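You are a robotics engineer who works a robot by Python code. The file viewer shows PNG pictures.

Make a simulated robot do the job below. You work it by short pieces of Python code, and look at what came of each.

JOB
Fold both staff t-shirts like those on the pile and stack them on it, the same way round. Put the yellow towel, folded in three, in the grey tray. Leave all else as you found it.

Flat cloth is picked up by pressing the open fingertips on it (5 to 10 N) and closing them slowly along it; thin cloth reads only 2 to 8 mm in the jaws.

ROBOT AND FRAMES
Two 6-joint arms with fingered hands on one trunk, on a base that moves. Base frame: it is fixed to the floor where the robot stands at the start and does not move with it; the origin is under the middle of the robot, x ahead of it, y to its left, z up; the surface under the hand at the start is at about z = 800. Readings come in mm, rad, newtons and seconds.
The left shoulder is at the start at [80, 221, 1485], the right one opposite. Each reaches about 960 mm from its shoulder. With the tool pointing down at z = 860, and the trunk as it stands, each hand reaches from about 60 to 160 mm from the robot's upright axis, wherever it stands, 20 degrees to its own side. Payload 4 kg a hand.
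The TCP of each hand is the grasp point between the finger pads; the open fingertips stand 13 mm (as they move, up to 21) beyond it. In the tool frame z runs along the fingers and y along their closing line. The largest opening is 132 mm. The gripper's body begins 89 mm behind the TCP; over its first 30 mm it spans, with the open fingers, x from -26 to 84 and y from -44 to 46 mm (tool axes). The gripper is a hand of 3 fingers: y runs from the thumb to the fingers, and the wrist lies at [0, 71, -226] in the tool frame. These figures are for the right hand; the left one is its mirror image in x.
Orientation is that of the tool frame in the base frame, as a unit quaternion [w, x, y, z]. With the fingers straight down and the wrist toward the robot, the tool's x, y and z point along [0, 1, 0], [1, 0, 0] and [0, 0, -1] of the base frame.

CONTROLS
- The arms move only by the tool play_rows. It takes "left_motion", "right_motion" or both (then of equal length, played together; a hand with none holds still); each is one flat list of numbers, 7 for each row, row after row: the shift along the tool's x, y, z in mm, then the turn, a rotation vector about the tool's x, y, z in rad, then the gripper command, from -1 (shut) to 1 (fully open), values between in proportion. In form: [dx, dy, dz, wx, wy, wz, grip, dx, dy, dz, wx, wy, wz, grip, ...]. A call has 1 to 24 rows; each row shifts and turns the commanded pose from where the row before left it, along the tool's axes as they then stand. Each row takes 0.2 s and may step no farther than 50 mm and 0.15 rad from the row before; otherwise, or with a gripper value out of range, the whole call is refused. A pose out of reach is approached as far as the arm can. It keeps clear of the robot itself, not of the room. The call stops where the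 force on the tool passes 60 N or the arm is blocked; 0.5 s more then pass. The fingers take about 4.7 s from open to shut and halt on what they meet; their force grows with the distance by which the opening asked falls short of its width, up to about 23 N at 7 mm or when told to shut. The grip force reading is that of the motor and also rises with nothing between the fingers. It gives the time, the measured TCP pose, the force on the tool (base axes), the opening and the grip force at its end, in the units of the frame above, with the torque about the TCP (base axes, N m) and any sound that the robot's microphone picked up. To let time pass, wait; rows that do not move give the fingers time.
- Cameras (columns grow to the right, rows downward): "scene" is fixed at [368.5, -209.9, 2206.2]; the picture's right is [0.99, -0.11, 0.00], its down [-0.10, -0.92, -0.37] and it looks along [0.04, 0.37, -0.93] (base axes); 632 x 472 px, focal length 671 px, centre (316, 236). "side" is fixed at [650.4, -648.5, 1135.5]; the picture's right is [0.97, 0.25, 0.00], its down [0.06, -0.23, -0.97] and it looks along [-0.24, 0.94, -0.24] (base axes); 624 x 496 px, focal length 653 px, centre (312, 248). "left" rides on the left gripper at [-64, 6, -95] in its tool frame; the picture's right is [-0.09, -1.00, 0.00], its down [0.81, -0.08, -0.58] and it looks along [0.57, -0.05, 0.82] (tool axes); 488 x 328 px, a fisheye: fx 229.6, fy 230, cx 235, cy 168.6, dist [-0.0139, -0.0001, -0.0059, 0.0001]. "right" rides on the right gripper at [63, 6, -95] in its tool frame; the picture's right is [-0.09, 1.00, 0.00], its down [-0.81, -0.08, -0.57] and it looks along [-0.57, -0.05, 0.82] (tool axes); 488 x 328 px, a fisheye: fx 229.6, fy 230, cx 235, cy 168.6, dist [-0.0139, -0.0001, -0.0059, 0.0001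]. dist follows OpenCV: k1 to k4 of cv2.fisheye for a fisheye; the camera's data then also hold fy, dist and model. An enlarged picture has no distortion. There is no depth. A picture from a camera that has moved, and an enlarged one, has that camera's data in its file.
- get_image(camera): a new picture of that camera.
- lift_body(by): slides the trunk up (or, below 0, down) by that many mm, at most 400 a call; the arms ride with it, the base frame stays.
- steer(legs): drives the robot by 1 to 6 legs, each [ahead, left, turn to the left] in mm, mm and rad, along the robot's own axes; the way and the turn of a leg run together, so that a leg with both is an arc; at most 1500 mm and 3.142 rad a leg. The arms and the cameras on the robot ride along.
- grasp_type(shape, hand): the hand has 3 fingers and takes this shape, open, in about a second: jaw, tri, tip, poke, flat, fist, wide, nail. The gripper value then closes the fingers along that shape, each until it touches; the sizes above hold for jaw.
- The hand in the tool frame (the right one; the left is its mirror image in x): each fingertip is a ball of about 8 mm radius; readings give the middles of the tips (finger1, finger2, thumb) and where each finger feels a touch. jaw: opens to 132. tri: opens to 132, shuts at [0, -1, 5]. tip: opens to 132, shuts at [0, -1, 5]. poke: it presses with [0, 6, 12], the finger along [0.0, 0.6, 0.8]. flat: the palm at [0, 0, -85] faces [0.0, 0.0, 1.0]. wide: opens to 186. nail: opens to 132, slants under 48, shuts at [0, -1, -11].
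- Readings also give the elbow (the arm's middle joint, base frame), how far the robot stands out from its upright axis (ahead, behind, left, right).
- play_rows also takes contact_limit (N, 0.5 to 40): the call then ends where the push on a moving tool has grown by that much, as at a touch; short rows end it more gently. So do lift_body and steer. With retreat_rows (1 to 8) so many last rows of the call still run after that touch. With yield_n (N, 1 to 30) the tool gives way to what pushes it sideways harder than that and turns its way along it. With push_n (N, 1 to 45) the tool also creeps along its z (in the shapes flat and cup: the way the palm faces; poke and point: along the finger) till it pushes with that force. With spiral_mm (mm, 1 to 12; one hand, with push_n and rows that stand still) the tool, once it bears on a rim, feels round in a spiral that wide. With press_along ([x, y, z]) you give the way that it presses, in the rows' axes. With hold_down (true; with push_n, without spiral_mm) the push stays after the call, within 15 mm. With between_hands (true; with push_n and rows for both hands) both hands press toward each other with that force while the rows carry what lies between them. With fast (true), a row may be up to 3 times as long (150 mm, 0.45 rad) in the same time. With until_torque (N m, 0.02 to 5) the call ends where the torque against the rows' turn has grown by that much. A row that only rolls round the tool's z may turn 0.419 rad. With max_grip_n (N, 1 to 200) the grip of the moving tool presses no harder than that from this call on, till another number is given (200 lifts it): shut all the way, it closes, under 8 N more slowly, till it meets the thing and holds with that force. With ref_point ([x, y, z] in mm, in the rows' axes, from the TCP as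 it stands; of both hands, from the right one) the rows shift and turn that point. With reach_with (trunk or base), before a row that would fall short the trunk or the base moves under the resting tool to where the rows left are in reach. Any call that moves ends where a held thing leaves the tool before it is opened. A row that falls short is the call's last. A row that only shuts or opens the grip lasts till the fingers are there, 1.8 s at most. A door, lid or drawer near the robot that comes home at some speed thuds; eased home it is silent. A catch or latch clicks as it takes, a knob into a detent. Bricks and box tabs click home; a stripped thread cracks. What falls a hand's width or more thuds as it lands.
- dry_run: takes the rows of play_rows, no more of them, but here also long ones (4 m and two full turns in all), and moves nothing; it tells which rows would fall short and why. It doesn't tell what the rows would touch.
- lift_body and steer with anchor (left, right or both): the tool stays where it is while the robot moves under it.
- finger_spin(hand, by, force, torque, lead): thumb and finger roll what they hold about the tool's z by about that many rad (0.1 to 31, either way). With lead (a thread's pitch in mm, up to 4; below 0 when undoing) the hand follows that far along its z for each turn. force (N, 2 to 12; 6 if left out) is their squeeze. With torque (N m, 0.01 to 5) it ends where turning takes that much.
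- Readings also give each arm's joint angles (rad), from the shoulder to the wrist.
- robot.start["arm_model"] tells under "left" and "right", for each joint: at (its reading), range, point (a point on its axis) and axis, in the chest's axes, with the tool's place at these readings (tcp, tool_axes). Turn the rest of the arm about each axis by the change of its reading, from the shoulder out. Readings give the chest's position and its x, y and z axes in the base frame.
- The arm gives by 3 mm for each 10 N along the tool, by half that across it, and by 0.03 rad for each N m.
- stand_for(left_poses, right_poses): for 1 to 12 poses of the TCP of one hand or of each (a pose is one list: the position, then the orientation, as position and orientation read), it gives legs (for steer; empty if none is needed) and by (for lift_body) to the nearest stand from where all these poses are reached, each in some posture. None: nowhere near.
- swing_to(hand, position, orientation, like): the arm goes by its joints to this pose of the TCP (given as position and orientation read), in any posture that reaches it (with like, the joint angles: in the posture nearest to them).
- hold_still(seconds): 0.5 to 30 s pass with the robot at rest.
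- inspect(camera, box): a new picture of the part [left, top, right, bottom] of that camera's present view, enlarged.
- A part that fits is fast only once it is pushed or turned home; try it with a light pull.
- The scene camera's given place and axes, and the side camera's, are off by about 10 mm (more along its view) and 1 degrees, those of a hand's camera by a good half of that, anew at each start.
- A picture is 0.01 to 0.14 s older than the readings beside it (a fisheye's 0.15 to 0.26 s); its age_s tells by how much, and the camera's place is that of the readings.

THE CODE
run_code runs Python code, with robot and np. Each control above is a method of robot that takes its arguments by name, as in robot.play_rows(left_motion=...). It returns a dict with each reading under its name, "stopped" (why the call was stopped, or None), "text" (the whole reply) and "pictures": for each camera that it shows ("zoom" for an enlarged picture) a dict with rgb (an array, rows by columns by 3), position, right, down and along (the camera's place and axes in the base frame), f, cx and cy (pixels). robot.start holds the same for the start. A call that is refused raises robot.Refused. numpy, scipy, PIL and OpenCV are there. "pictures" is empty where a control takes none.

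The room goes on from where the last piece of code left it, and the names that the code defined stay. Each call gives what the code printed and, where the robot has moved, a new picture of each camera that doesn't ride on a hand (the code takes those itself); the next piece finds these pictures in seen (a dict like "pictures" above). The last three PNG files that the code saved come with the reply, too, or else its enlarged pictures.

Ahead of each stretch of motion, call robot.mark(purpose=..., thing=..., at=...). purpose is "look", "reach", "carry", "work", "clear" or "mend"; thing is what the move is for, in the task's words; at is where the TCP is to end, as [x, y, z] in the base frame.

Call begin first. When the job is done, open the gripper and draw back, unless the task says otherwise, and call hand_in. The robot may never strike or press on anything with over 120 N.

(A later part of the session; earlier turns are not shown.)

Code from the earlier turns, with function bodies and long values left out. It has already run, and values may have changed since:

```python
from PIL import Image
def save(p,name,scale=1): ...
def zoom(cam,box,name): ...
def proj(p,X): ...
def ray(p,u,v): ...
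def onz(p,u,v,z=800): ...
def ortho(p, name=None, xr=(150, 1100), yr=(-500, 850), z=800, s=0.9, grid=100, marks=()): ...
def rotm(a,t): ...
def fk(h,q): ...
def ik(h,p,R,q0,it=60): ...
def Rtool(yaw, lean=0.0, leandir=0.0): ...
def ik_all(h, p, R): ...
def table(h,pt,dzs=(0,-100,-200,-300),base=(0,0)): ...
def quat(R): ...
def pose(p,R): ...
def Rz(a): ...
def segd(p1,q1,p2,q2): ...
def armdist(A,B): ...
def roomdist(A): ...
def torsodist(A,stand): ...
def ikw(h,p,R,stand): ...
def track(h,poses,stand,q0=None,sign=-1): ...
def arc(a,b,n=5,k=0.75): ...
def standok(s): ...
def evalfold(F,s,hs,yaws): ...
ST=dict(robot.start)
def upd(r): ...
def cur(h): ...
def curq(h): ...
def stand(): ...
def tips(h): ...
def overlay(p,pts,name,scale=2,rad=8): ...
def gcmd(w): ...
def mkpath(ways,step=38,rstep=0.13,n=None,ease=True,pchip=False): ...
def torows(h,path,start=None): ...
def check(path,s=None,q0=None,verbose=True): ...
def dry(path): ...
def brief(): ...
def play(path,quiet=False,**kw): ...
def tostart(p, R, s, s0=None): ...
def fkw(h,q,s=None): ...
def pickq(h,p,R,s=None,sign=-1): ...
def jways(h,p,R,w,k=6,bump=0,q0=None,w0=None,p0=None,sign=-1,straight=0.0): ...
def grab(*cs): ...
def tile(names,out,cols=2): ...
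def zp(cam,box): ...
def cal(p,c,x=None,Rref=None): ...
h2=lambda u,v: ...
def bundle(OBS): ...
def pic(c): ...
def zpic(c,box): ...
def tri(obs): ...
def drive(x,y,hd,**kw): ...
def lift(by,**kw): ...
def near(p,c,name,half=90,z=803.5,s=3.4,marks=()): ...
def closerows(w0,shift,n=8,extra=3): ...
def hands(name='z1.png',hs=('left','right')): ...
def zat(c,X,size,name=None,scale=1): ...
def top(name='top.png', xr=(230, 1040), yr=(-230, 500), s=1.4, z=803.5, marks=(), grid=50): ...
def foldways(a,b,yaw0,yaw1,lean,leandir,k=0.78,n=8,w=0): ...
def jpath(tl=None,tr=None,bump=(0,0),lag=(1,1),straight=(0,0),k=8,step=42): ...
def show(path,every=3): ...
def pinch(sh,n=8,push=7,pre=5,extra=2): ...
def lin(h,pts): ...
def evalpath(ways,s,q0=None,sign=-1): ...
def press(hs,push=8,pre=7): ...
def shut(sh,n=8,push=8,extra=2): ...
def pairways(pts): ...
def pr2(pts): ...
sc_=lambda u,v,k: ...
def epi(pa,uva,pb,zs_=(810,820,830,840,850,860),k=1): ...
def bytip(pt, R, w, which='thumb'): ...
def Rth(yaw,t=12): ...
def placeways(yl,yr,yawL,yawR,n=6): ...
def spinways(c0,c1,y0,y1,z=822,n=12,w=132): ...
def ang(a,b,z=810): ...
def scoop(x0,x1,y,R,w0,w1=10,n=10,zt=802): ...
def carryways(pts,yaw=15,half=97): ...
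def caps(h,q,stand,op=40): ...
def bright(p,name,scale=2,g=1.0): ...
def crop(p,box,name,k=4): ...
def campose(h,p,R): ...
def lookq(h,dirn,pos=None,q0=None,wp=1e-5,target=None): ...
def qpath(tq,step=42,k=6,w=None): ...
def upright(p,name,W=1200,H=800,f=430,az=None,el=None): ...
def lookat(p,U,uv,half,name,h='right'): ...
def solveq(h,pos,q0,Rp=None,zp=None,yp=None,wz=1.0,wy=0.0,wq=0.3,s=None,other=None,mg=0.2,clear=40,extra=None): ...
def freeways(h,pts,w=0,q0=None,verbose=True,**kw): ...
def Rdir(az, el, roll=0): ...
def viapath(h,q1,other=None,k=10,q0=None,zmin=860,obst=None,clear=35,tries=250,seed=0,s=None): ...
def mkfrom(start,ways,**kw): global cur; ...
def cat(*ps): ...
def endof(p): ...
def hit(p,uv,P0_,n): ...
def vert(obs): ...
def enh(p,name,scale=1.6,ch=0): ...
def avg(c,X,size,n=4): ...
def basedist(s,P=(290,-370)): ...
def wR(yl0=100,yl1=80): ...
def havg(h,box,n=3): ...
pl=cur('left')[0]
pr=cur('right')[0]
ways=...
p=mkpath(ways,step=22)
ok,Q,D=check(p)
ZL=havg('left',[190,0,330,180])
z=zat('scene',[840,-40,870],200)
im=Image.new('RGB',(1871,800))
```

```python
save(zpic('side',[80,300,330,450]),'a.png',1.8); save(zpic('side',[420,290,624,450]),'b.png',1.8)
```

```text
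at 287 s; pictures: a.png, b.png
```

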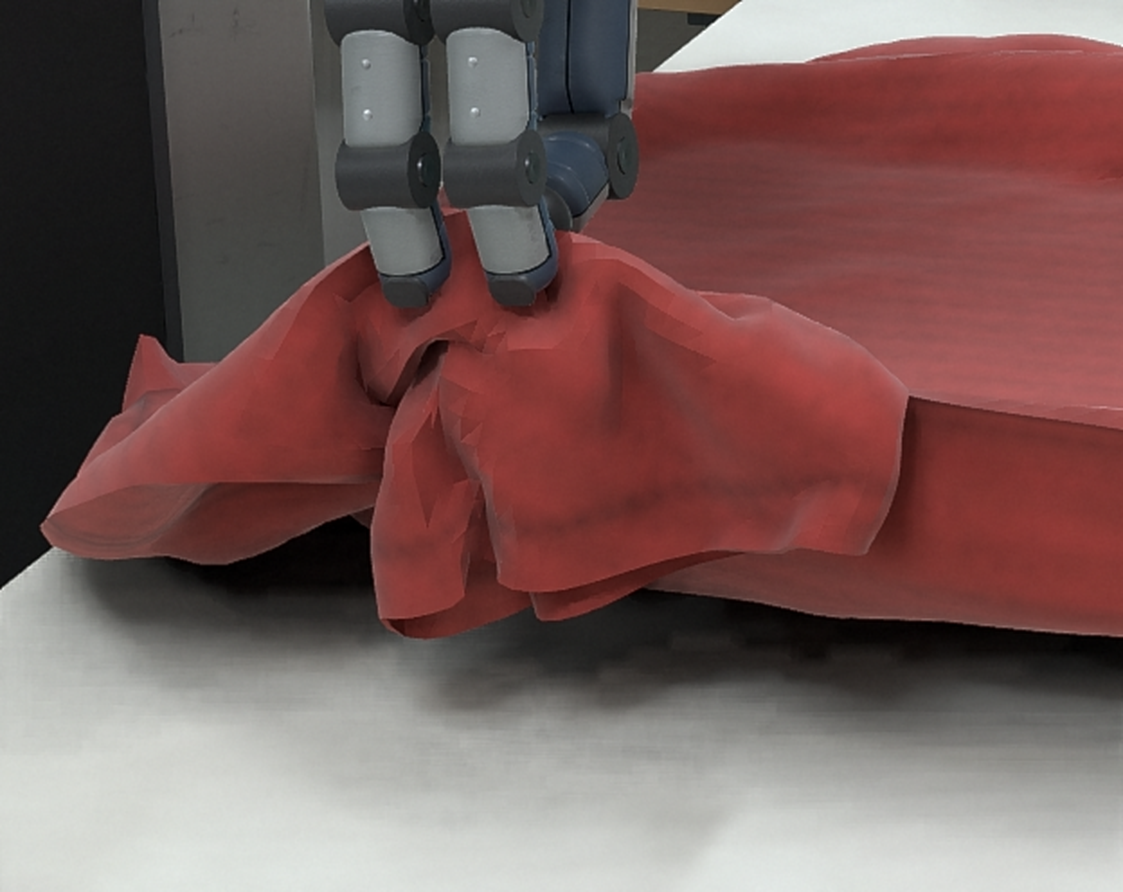

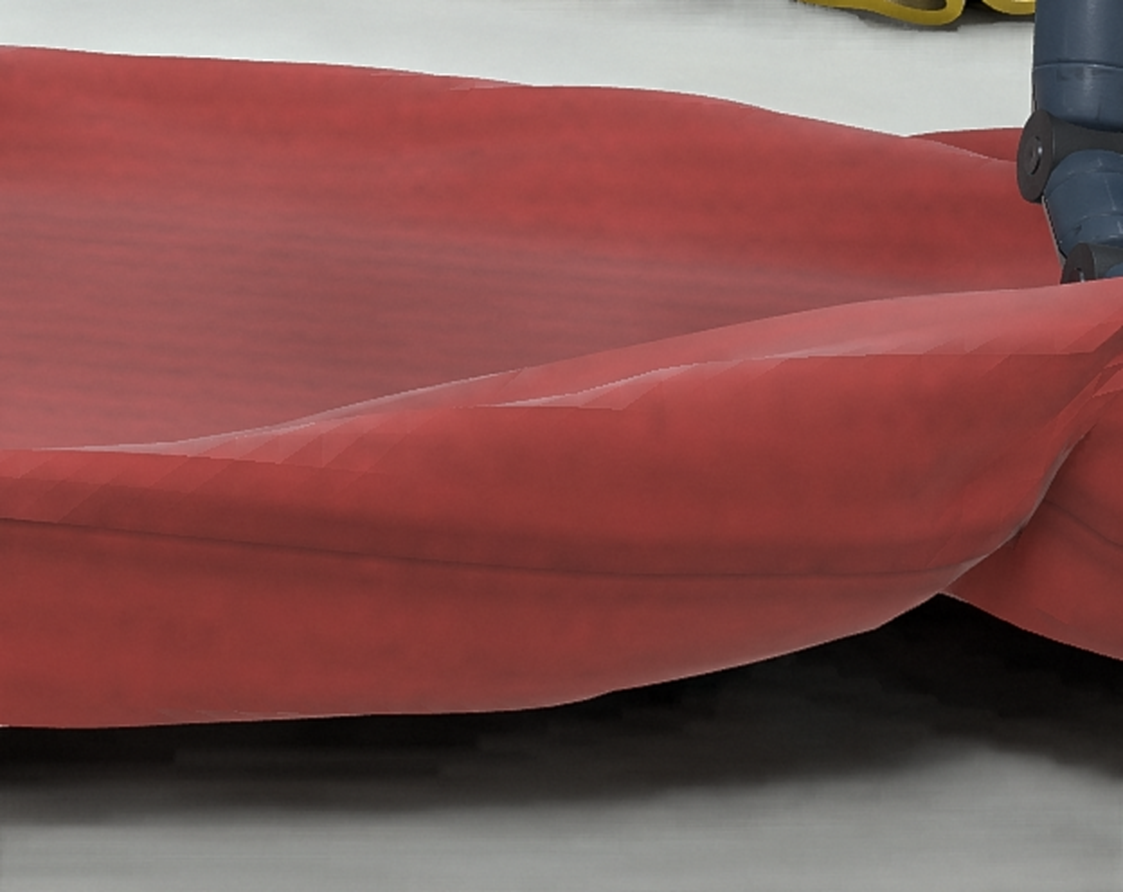

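```python
ways={'left':[([818,-44,868],Rtool(100,50,-90),0),([818,-34,846],Rtool(100,52,-90),0),([818,-22,834],Rtool(100,48,-90),0),([818,-34,829],Rtool(100,38,-90),0)],
      'right':[([398,-146,874],Rtool(-90,50,-82),0),([398,-134,848],Rtool(-90,52,-82),0),([398,-120,834],Rtool(-90,48,-82),0),([398,-136,828],Rtool(-90,38,-82),0)]}
p=mkpath(ways,step=20); ok,Q,D=check(p)
if ok:
    robot.mark(purpose='work',thing='red staff t-shirt',at=[818,-34,829]); play(p); hands('h.png')
    save(zpic('side',[80,330,330,480]),'a.png',1.6)
    z=zat('scene',[840,-50,820],220,'c.png',1.5)
```

```text
left rows 8 margin 0.58 jump 0.14 bad [] q [ 0.33  0.26  0.97  1.44 -1.28  1.39]
right rows 8 margin 0.35 jump 0.09 bad [] q [-1.02 -0.37  1.89 -0.01 -1.44  2.11]
clear arm/room/torso [143.  75. 123.] at [0 5 4]
left [817.4, -34.4, 828.6] F [-1.1, -0.9, 0.3] w 10.8 gf 23.1 tipz [811.8 814.6 825.4]
right [399.0, -135.7, 828.0] F [-2.1, -1.7, -0.8] w 9.0 gf 22.9 tipz [822.3 821.3 815.7]
t 289.3 stand [ 1.9880e+02  4.6400e+01 -4.4800e-01  1.4648e+03] stopped None
at 289 s; pictures: scene, side, h.png, a.png, c.png
```

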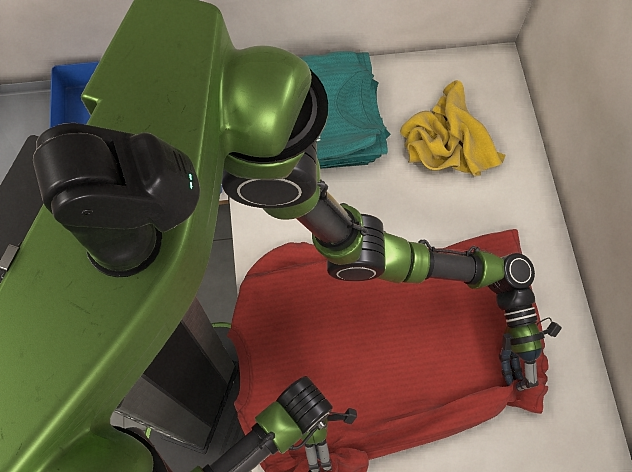

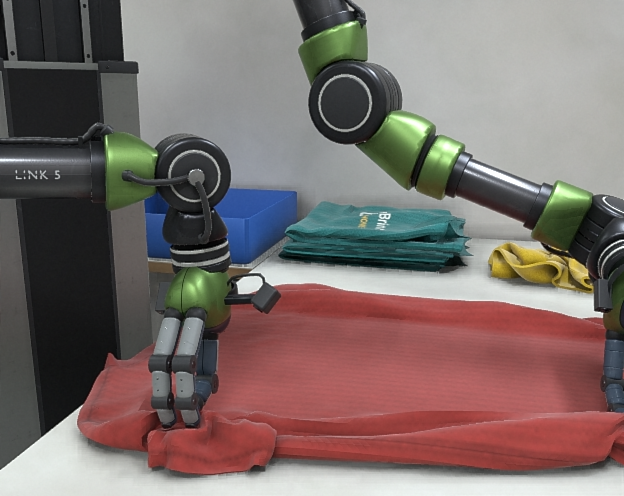

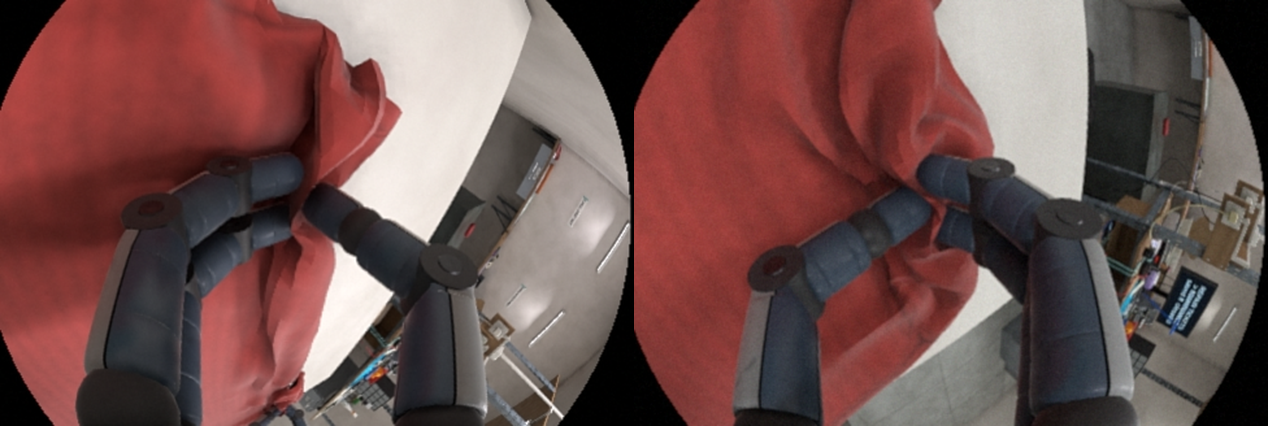

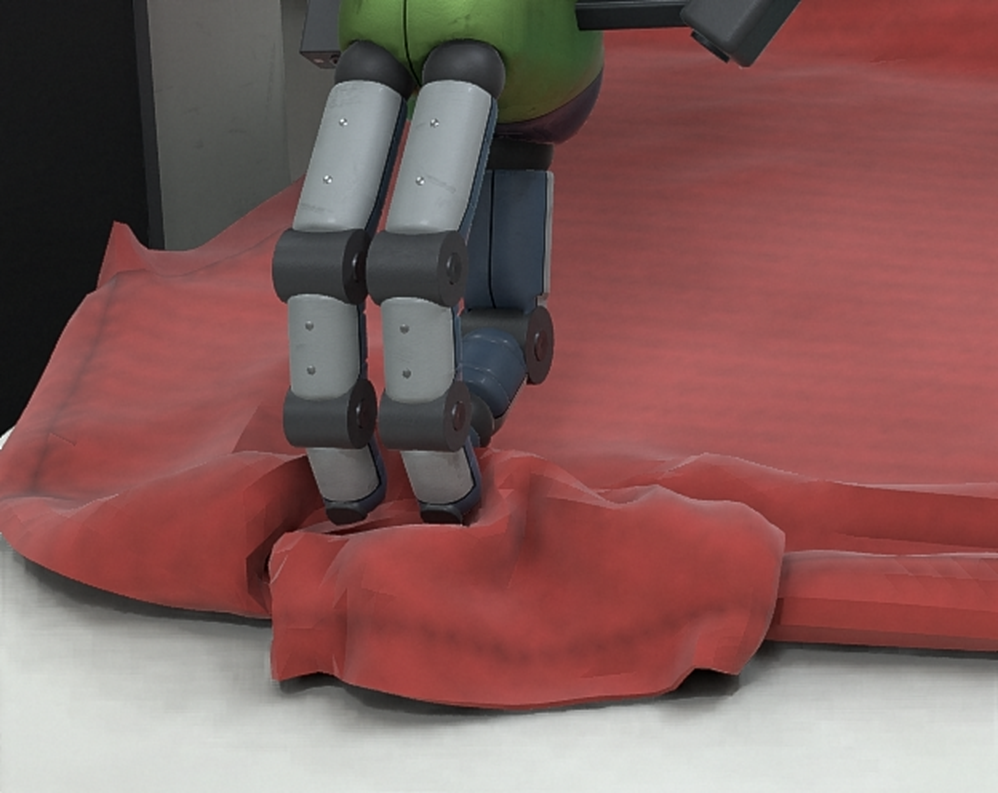

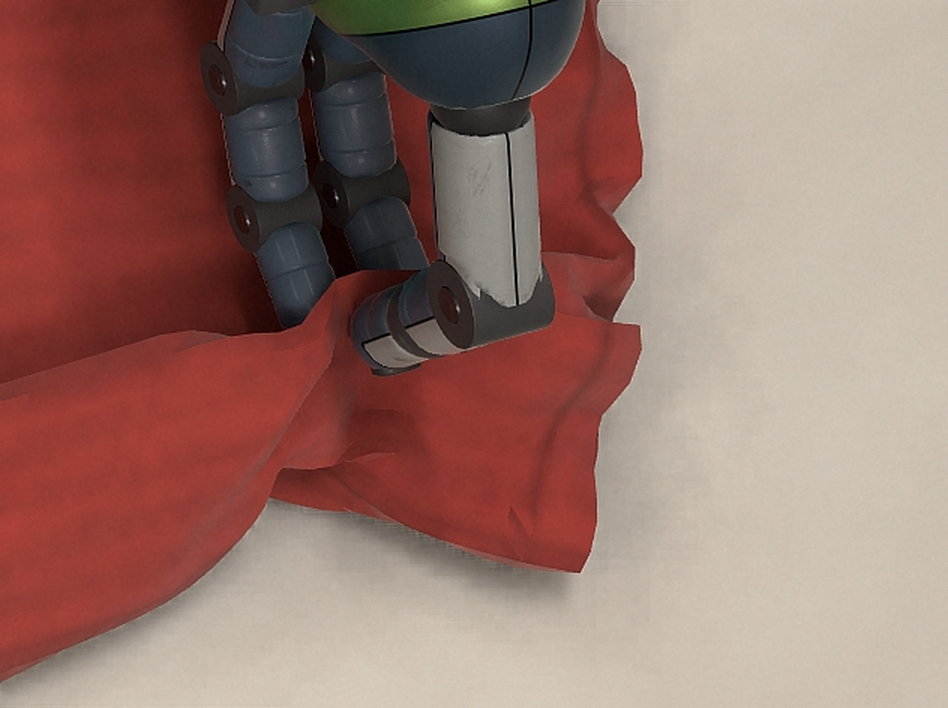

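```python
ways={'left':[([818,-33,833],Rtool(100,32,-90),22),([818,-30,842],Rtool(100,24,-90),36),([826,-40,880],Rtool(102,12,-70),34),([845,-75,905],Rtool(105,5,-40),30)],
      'right':[([398,-135,832],Rtool(-90,32,-82),22),([398,-132,842],Rtool(-90,24,-82),36),([408,-140,882],Rtool(-90,15,-60),34),([432,-172,900],Rtool(-92,10,-30),30)]}
p=mkpath(ways,n=11,pchip=True,ease=False); ok,Q,D=check(p)
if ok:
    robot.mark(purpose='clear',thing='red staff t-shirt',at=[845,-75,905]); play(p)
    top('top.png',xr=(180,1040),yr=(-230,520),s=1.3)
    PL=pic('left'); PR=pic('right'); near(PL,[840,-70],'c.png',half=90,z=806); near(PR,[430,-160],'d.png',half=90,z=806); tile(['c.png','d.png'],'e.png')
    save(zpic('side',[60,340,330,496]),'a.png',1.6)
```

```text
left rows 11 margin 0.75 jump 0.08 bad [] q [ 0.02  0.3   1.39  0.59 -1.18  2.17]
right rows 11 margin 0.34 jump 0.12 bad [] q [-0.28 -0.42  2.16  0.63 -1.66  1.47]
clear arm/room/torso [183.  90. 104.] at [ 0  0 10]
left [845.1, -75.6, 905.7] F [-0.1, -0.2, -0.1] w 28.6 gf 0.1 tipz [891.6 889.4 895.3]
right [431.2, -172.4, 900.2] F [-0.5, 0.6, -0.4] w 29.3 gf 0.1 tipz [889.1 887.5 886.1]
t 292.3 stand [ 1.9880e+02  4.6400e+01 -4.4800e-01  1.4648e+03] stopped None
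at 292 s; pictures: scene, side, top.png, e.png, a.png
```

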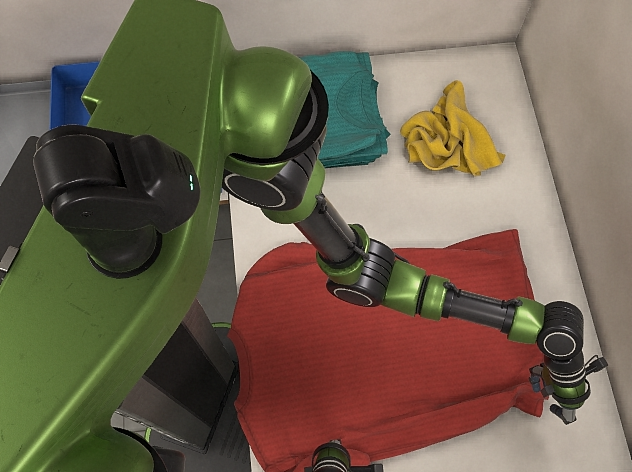

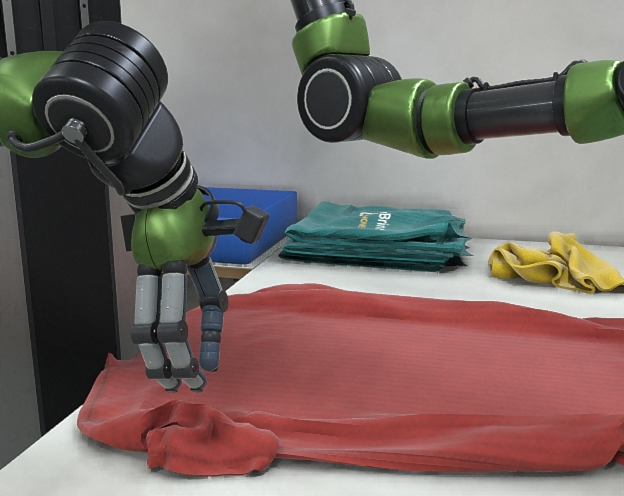

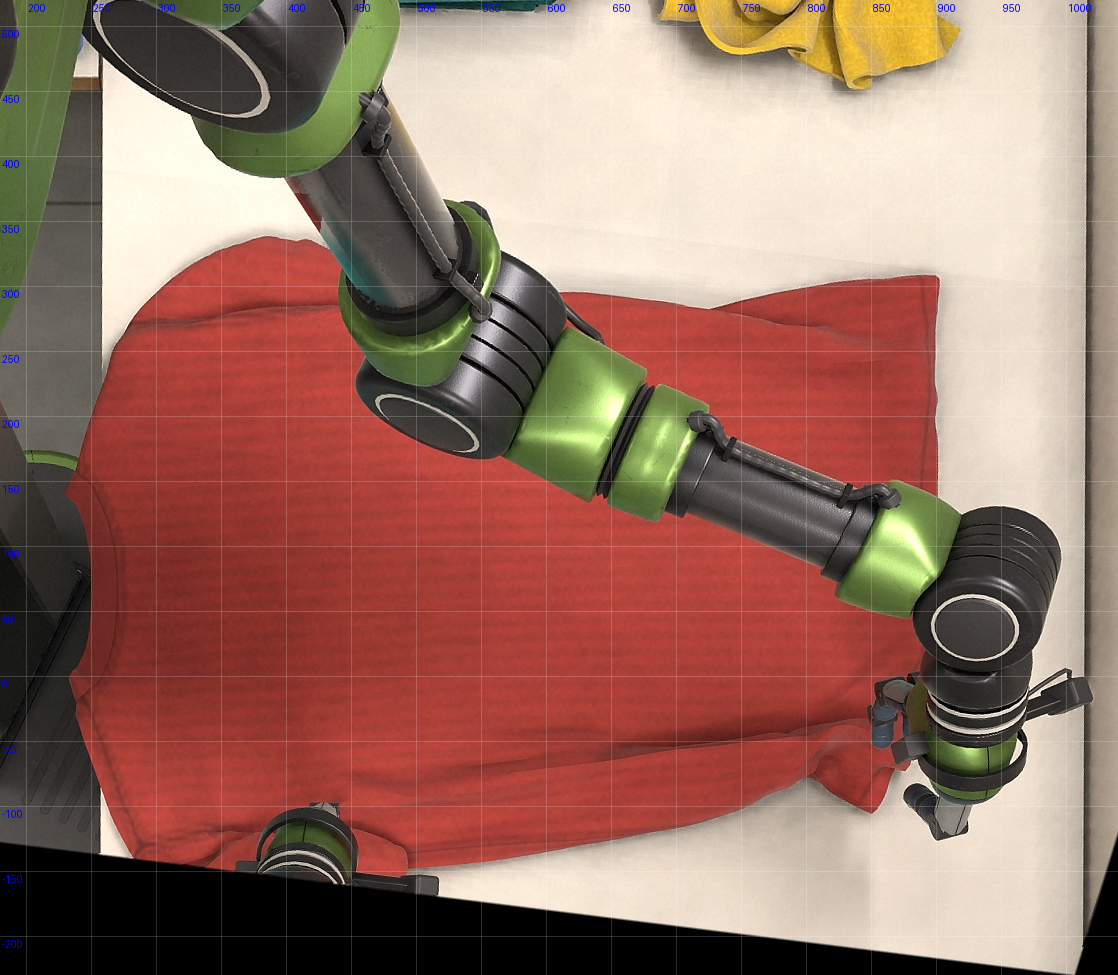

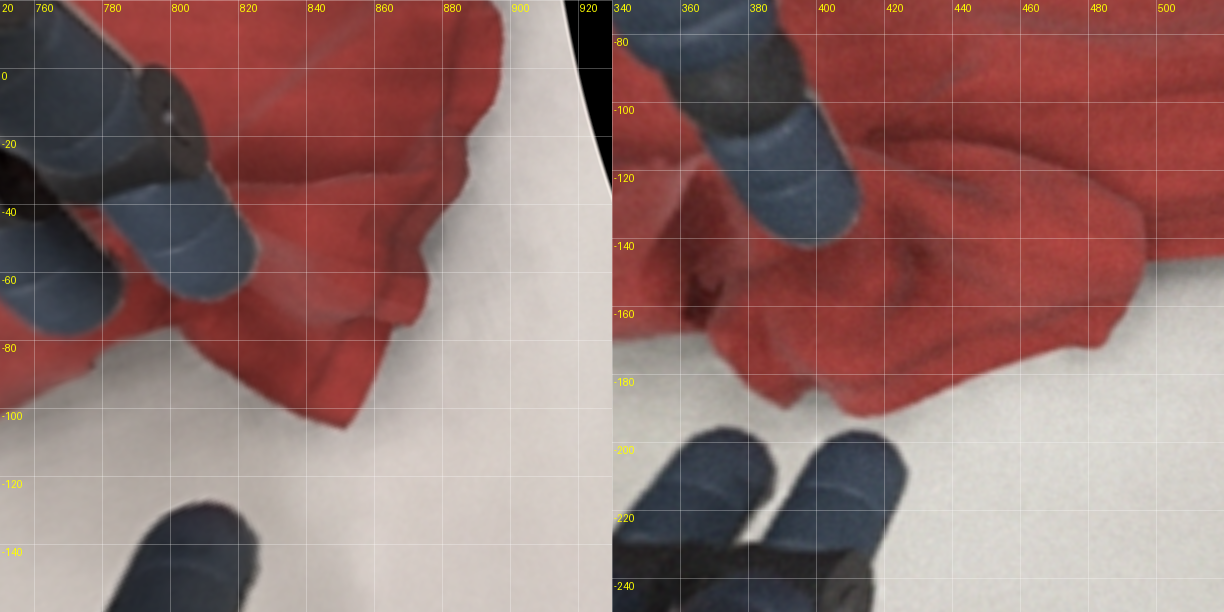

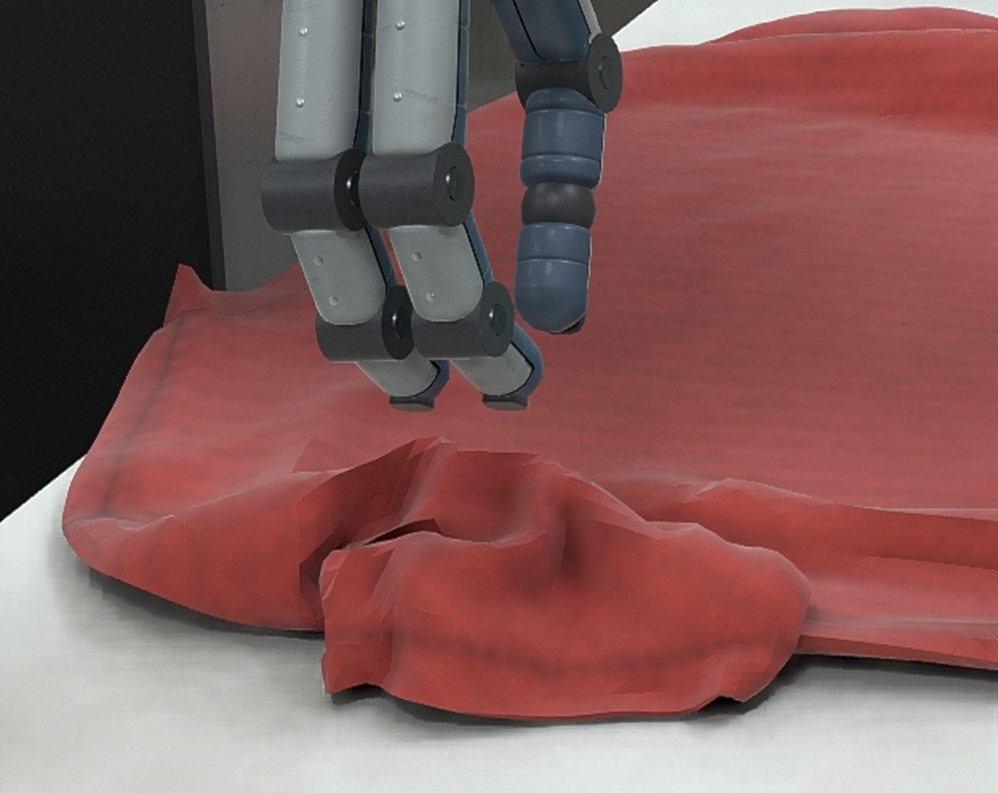

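```python
def bt(pt,R,w,which): return bytip(pt,R,w,which)
RL0=Rtool(108,17,108); RR0=Rtool(-76,17,104)
a={'left':[bt([847,-94,845],Rtool(107,10,108),30,'thumb'),bt([846,-96,805],RL0,30,'thumb')],
   'right':[bt([427,-181,845],Rtool(-82,9,90),30,'f'),bt([426,-178,805],RR0,30,'f')]}
p1=mkpath(a,step=22,pchip=True); ok,Q,D=check(p1)
def dragways(zl=805,zr=805):
    L=[];R=[]
    for t,l in ((0.33,17),(0.66,13),(1,2)):
        y=108+7*t; L.append(bt([846+42*t,-96-68*t,zl],Rtool(y,l,y),30,'thumb'))
        y=-76+16*t; R.append(bt([426+26*t,-178-60*t,zr],Rtool(y,l,y+180),30,'f'))
    return {'left':L,'right':R}
p2=mkfrom(endof(p1),dragways(),step=16); ok2,Q,D=check(cat(p1,p2))
```

```text
left rows 6 margin 0.67 jump 0.13 bad [] q [-0.09  0.54  0.84  0.29 -1.09  2.33]
right rows 6 margin 0.01 jump 0.11 bad [] q [-0.1  -0.21  1.68  0.87 -2.    1.14]
clear arm/room/torso [235.  85. 101.] at [0 5 1]
left rows 13 margin 0.50 jump 0.13 bad [] q [-0.1   0.65  0.59  0.53 -0.74  2.25]
right rows 13 margin 0.01 jump 0.11 bad [6, 7, 8, 9, 10, 11, 12] q [-0.1  -0.21  1.68  0.87 -2.    1.14]
clear arm/room/torso [235.  58. 101.] at [ 0 12  1]
at 292 s; pictures: none, as the robot has not moved
```

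```python
def R2(yaw,l1,d1,l2,d2):
    v=l1*np.array([np.cos(np.radians(d1)),np.sin(np.radians(d1))])+l2*np.array([np.cos(np.radians(d2)),np.sin(np.radians(d2))])
    return Rtool(yaw,np.linalg.norm(v),np.degrees(np.arctan2(v[1],v[0])))
s=stand()
for nm,f in {'f10':lambda t:bt([426+26*t,-178-60*t,805],Rtool(-76+16*t,10*(1-t*t),104+16*t),30,'f'),
             'f12+6':lambda t:bt([426+26*t,-178-60*t,805],R2(-76+16*t,13*(1-t*t),104+16*t,6*(1-t*t),14),30,'f'),
             'th17':lambda t:bt([426+26*t,-178-60*t,805],Rtool(104+16*t,17*(1-t*t),104+16*t),30,'thumb')}.items():
    print(nm)
    for t in (0,.33,.66,1):
        p,R,w=f(t); print('  ',[(np.round(q,2).tolist(),round(m,2)) for q,m in ikw('right',p,R,s) if q[4]<0])
print(np.round(curq('right'),2))
```

```text
f10
   [([-0.18, -0.25, 1.75, 0.79, -1.91, 1.17], np.float64(0.09))]
   [([-0.15, -0.2, 1.72, 0.73, -2.0, 1.08], np.float64(0.01))]
   []
   []
f12+6
   [([-0.1, -0.28, 1.76, 0.84, -1.91, 1.05], np.float64(0.1))]
   [([-0.08, -0.23, 1.73, 0.77, -1.99, 0.98], np.float64(0.01))]
   []
   []
th17
   [([-0.57, -0.35, 1.92, -0.4, -1.52, -1.68], np.float64(0.49))]
   [([-0.52, -0.34, 1.91, -0.42, -1.46, -1.81], np.float64(0.55))]
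   [([-0.52, -0.35, 1.9, -0.5, -1.38, -1.87], np.float64(0.63))]
   [([-0.58, -0.39, 1.89, -0.67, -1.27, -1.84], np.float64(0.68))]
[-0.29 -0.44  2.17  0.63 -1.65  1.47]
at 292 s; pictures: none, as the robot has not moved
```

```python
for yaw in (-88,-96,-104):
  for tl in (10,14):
    print(yaw,tl,[[round(m,2) for q,m in ikw('right',*bt([426+24*t,-178-56*t,805],Rtool(yaw,tl*(1-t*t),yaw+180),36,'f')[:2],s) if q[4]<0] for t in (0,.33,.66,1)])
for y0,y1 in ((-96,-135),(104,58),(120,58)):
    W2={'left':foldways([878,-135,815],[878,5,828],115,68,25,90,k=0.9,n=6),'right':foldways([450,-200,815],[450,70,832],y0,y1,25,90,k=0.8,n=6)}
    e=evalpath(W2,s); print(y0,y1,None if e is None else (round(e[0],2),np.round(e[1]),np.round(e[2]['right'][-1],2)))
```

```text
-88 10 [[np.float64(0.24)], [np.float64(0.21)], [np.float64(0.2)], [np.float64(0.23)]]
-88 14 [[np.float64(0.19)], [np.float64(0.16)], [np.float64(0.18)], [np.float64(0.23)]]
-96 10 [[np.float64(0.34)], [np.float64(0.3)], [np.float64(0.3)], [np.float64(0.32)]]
-96 14 [[np.float64(0.29)], [np.float64(0.26)], [np.float64(0.27)], [np.float64(0.32)]]
-104 10 [[np.float64(0.44)], [np.float64(0.41)], [np.float64(0.39)], [np.float64(0.41)]]
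-104 14 [[np.float64(0.4)], [np.float64(0.37)], [np.float64(0.37)], [np.float64(0.41)]]
-96 -135 (np.float64(0.1), array([135.,  50., 108.]), array([-0.92, -0.32,  1.76,  0.84, -0.65,  2.47]))
104 58 None
120 58 None
at 292 s; pictures: none, as the robot has not moved
```

```python
a={'left':[bt([847,-94,845],Rtool(107,10,108),30,'thumb'),bt([846,-96,805],RL0,30,'thumb')],
   'right':[bt([428,-181,845],Rtool(-90,8,90),32,'f'),bt([427,-177,806],Rtool(-88,15,92),32,'f')]}
p1=mkpath(a,step=22,pchip=True); ok,Q,D=check(p1)
robot.mark(purpose='reach',thing='red staff t-shirt',at=np.round(a['left'][-1][0]).tolist()); play(p1,quiet=True)
press(['left','right'],4,5)
tl=tips('left')[2]; tr=tips('right')[:2].mean(0); print(np.round(tl),np.round(tr))
def dragways():
    L=[];R=[]
    for t,l in ((0.33,1),(0.66,0.8),(1,0.1)):
        y=108+7*t; L.append(bt([846+42*t,-96-68*t,tl[2]-8],Rtool(y,17*l,y),30,'thumb'))
        y=-88; R.append(bt([427+25*t,-177-60*t,tr[2]-8],Rtool(y,15*l,y+180),32,'f'))
    return {'left':L,'right':R}
p2=mkpath(dragways(),step=12); ok2,Q,D=check(p2)
if ok2:
    robot.mark(purpose='work',thing='red staff t-shirt',at=np.round(p2['left'][-1][0]).tolist()); play(p2,push_n=4)
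    print({h:np.round(tips(h)).tolist() for h in ('left','right')})
    top('top.png',xr=(180,1040),yr=(-230,520),s=1.3); hands('h.png')
```

```text
left rows 6 margin 0.67 jump 0.12 bad [] q [-0.09  0.54  0.84  0.29 -1.09  2.33]
right rows 6 margin 0.17 jump 0.10 bad [] q [-0.09 -0.27  1.75  0.9  -1.83  1.27]
clear arm/room/torso [234.  85. 101.] at [0 5 1]
touch {'left': ([816.2, 815.0, 803.1], 3.4), 'right': ([803.2, 804.3, 818.4], 3.0)}
[846. -94. 811.] [ 426. -176.  812.]
left rows 9 margin 0.43 jump 0.08 bad [] q [-0.1   0.65  0.58  0.54 -0.73  2.24]
right rows 9 margin 0.13 jump 0.06 bad [] q [-0.09 -0.21  1.75  0.68 -1.8   1.25]
clear arm/room/torso [280.  58. 108.] at [0 8 0]
left [878.0, -140.5, 816.9] F [-1.5, 0.8, 5.0] w 31.3 gf 0.0 tipz [804.6 803.5 802.8]
right [451.0, -212.0, 817.8] F [-1.2, 2.7, 7.1] w 32.2 gf 0.1 tipz [803.2 802.1 806.4]
t 297.9 stand [ 1.9880e+02  4.6400e+01 -4.4800e-01  1.4648e+03] stopped None
{'left': [[879.0, -114.0, 813.0], [857.0, -124.0, 812.0], [890.0, -166.0, 811.0]], 'right': [[463.0, -236.0, 811.0], [440.0, -238.0, 810.0], [450.0, -187.0, 814.0]]}
at 298 s; pictures: scene, side, top.png, h.png
```

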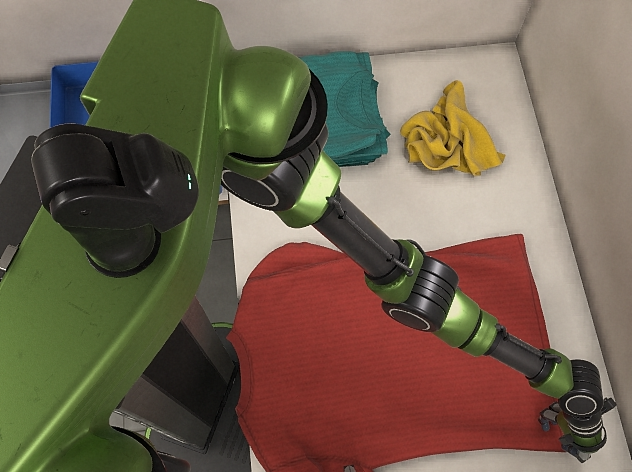

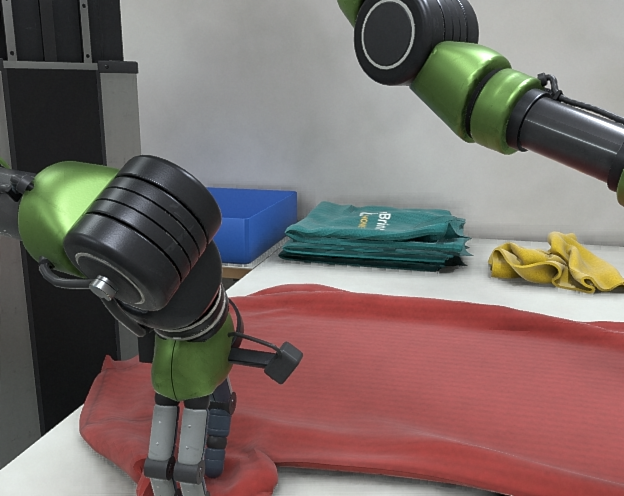

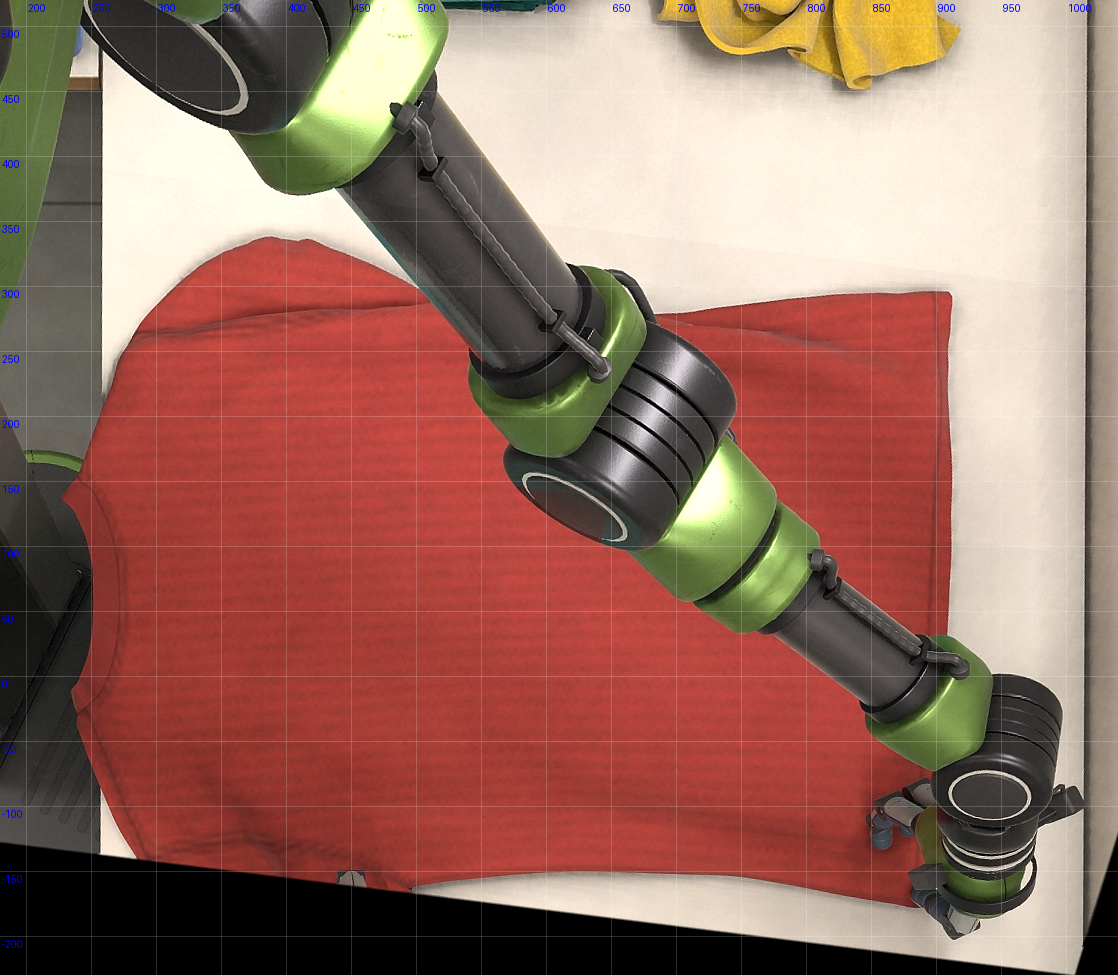

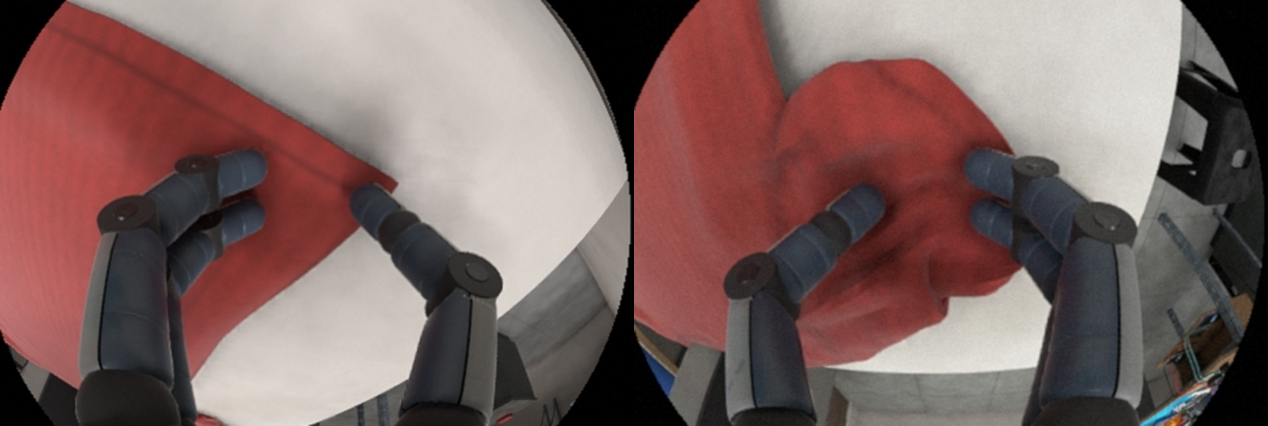

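```python
PR=pic('right'); near(PR,[410,-190],'d.png',half=130,z=808,s=3.6)
ZR=havg('right',[90,30,330,300]); enh(ZR,'b.png',2.1)
save(zpic('side',[60,380,330,496]),'a.png',1.6)
```

```text
at 298 s; pictures: d.png, b.png, a.png
```

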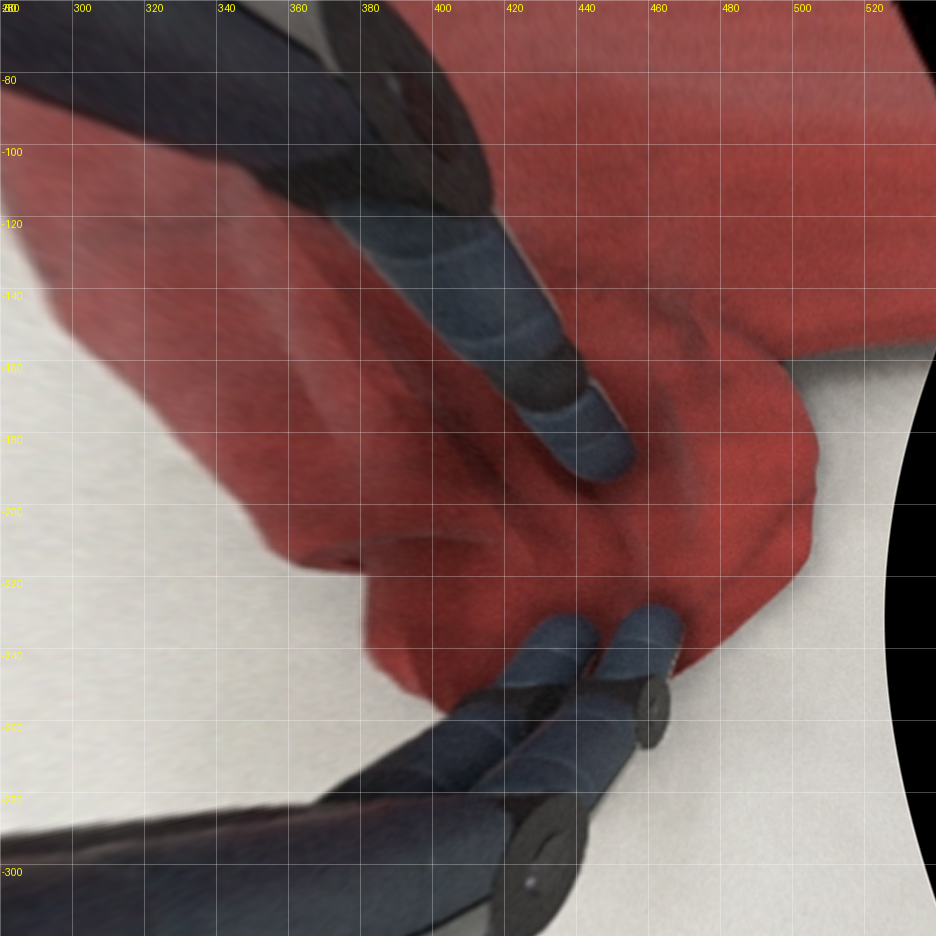

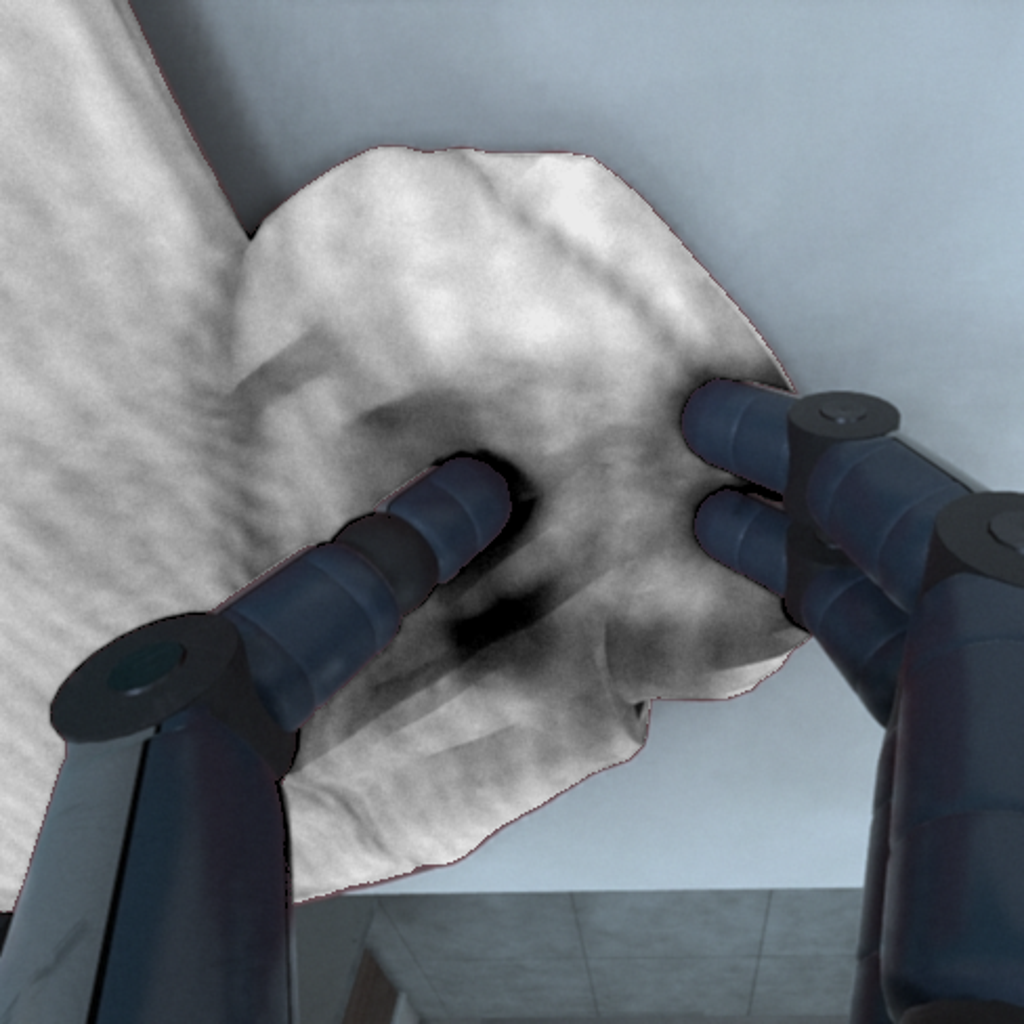

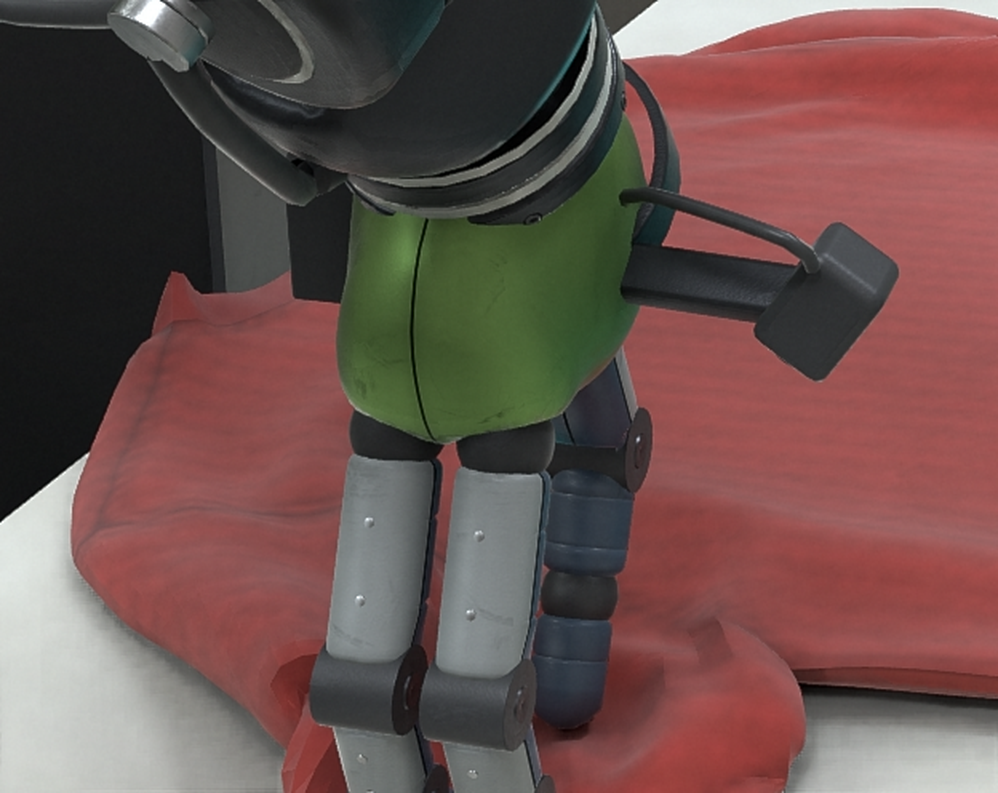

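```python
robot.mark(purpose='reach',thing='red staff t-shirt',at=[872,-128,815])
press(['left','right'],8,2)
shut({'left':13,'right':-13},n=8,push=8)
pl=cur('left')[0]; pr=cur('right')[0]
ways={'left':foldways(pl,[878,-30,828],115,72,28,-90,k=1.0,n=6),'right':foldways(pr,[452,22,834],-88,-118,28,-70,k=0.85,n=6)}
p=mkpath(ways,step=30); ok,Q,D=check(p)
if ok and D.min()>20 and min(ST['left_gripper_width'],ST['right_gripper_width'])>4:
    robot.mark(purpose='work',thing='red staff t-shirt',at=[878,-30,828]); play(p)
    top('top.png',xr=(180,1040),yr=(-230,520),s=1.3); hands('h.png')
```

```text
touch {'left': ([803.2, 803.2, 802.6], 6.1), 'right': ([803.7, 804.4, 805.8], 7.7)}
left [873.0, -130.4, 812.4] F [0.7, -2.2, 6.9] w 15.6 gf 22.8 tipz [801.9 802.7 805.4]
right [451.1, -200.1, 813.7] F [-0.2, -2.4, 9.0] w 10.3 gf 22.9 tipz [803.1 803.7 806.1]
t 301.8 stand [ 1.9880e+02  4.6400e+01 -4.4800e-01  1.4648e+03] stopped None
left rows 12 margin 0.40 jump 0.17 bad [] q [ 0.31  0.65  0.43  1.18 -1.45  0.93]
right rows 12 margin 0.14 jump 0.17 bad [] q [-1.33 -0.15  1.73 -0.24 -1.15  2.86]
clear arm/room/torso [128.  51. 106.] at [ 8  8 11]
left [876.6, -27.9, 824.2] F [0.3, -0.8, 0.2] w 11.0 gf 22.9 tipz [812.1 807.4 818.7]
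right [452.2, 23.5, 831.8] F [-1.0, -1.3, -0.9] w 4.8 gf 23.3 tipz [827.9 819.5 823. ]
t 305.0 stand [ 1.9880e+02  4.6400e+01 -4.4800e-01  1.4648e+03] stopped None
at 308 s; pictures: scene, side, top.png, h.png
```

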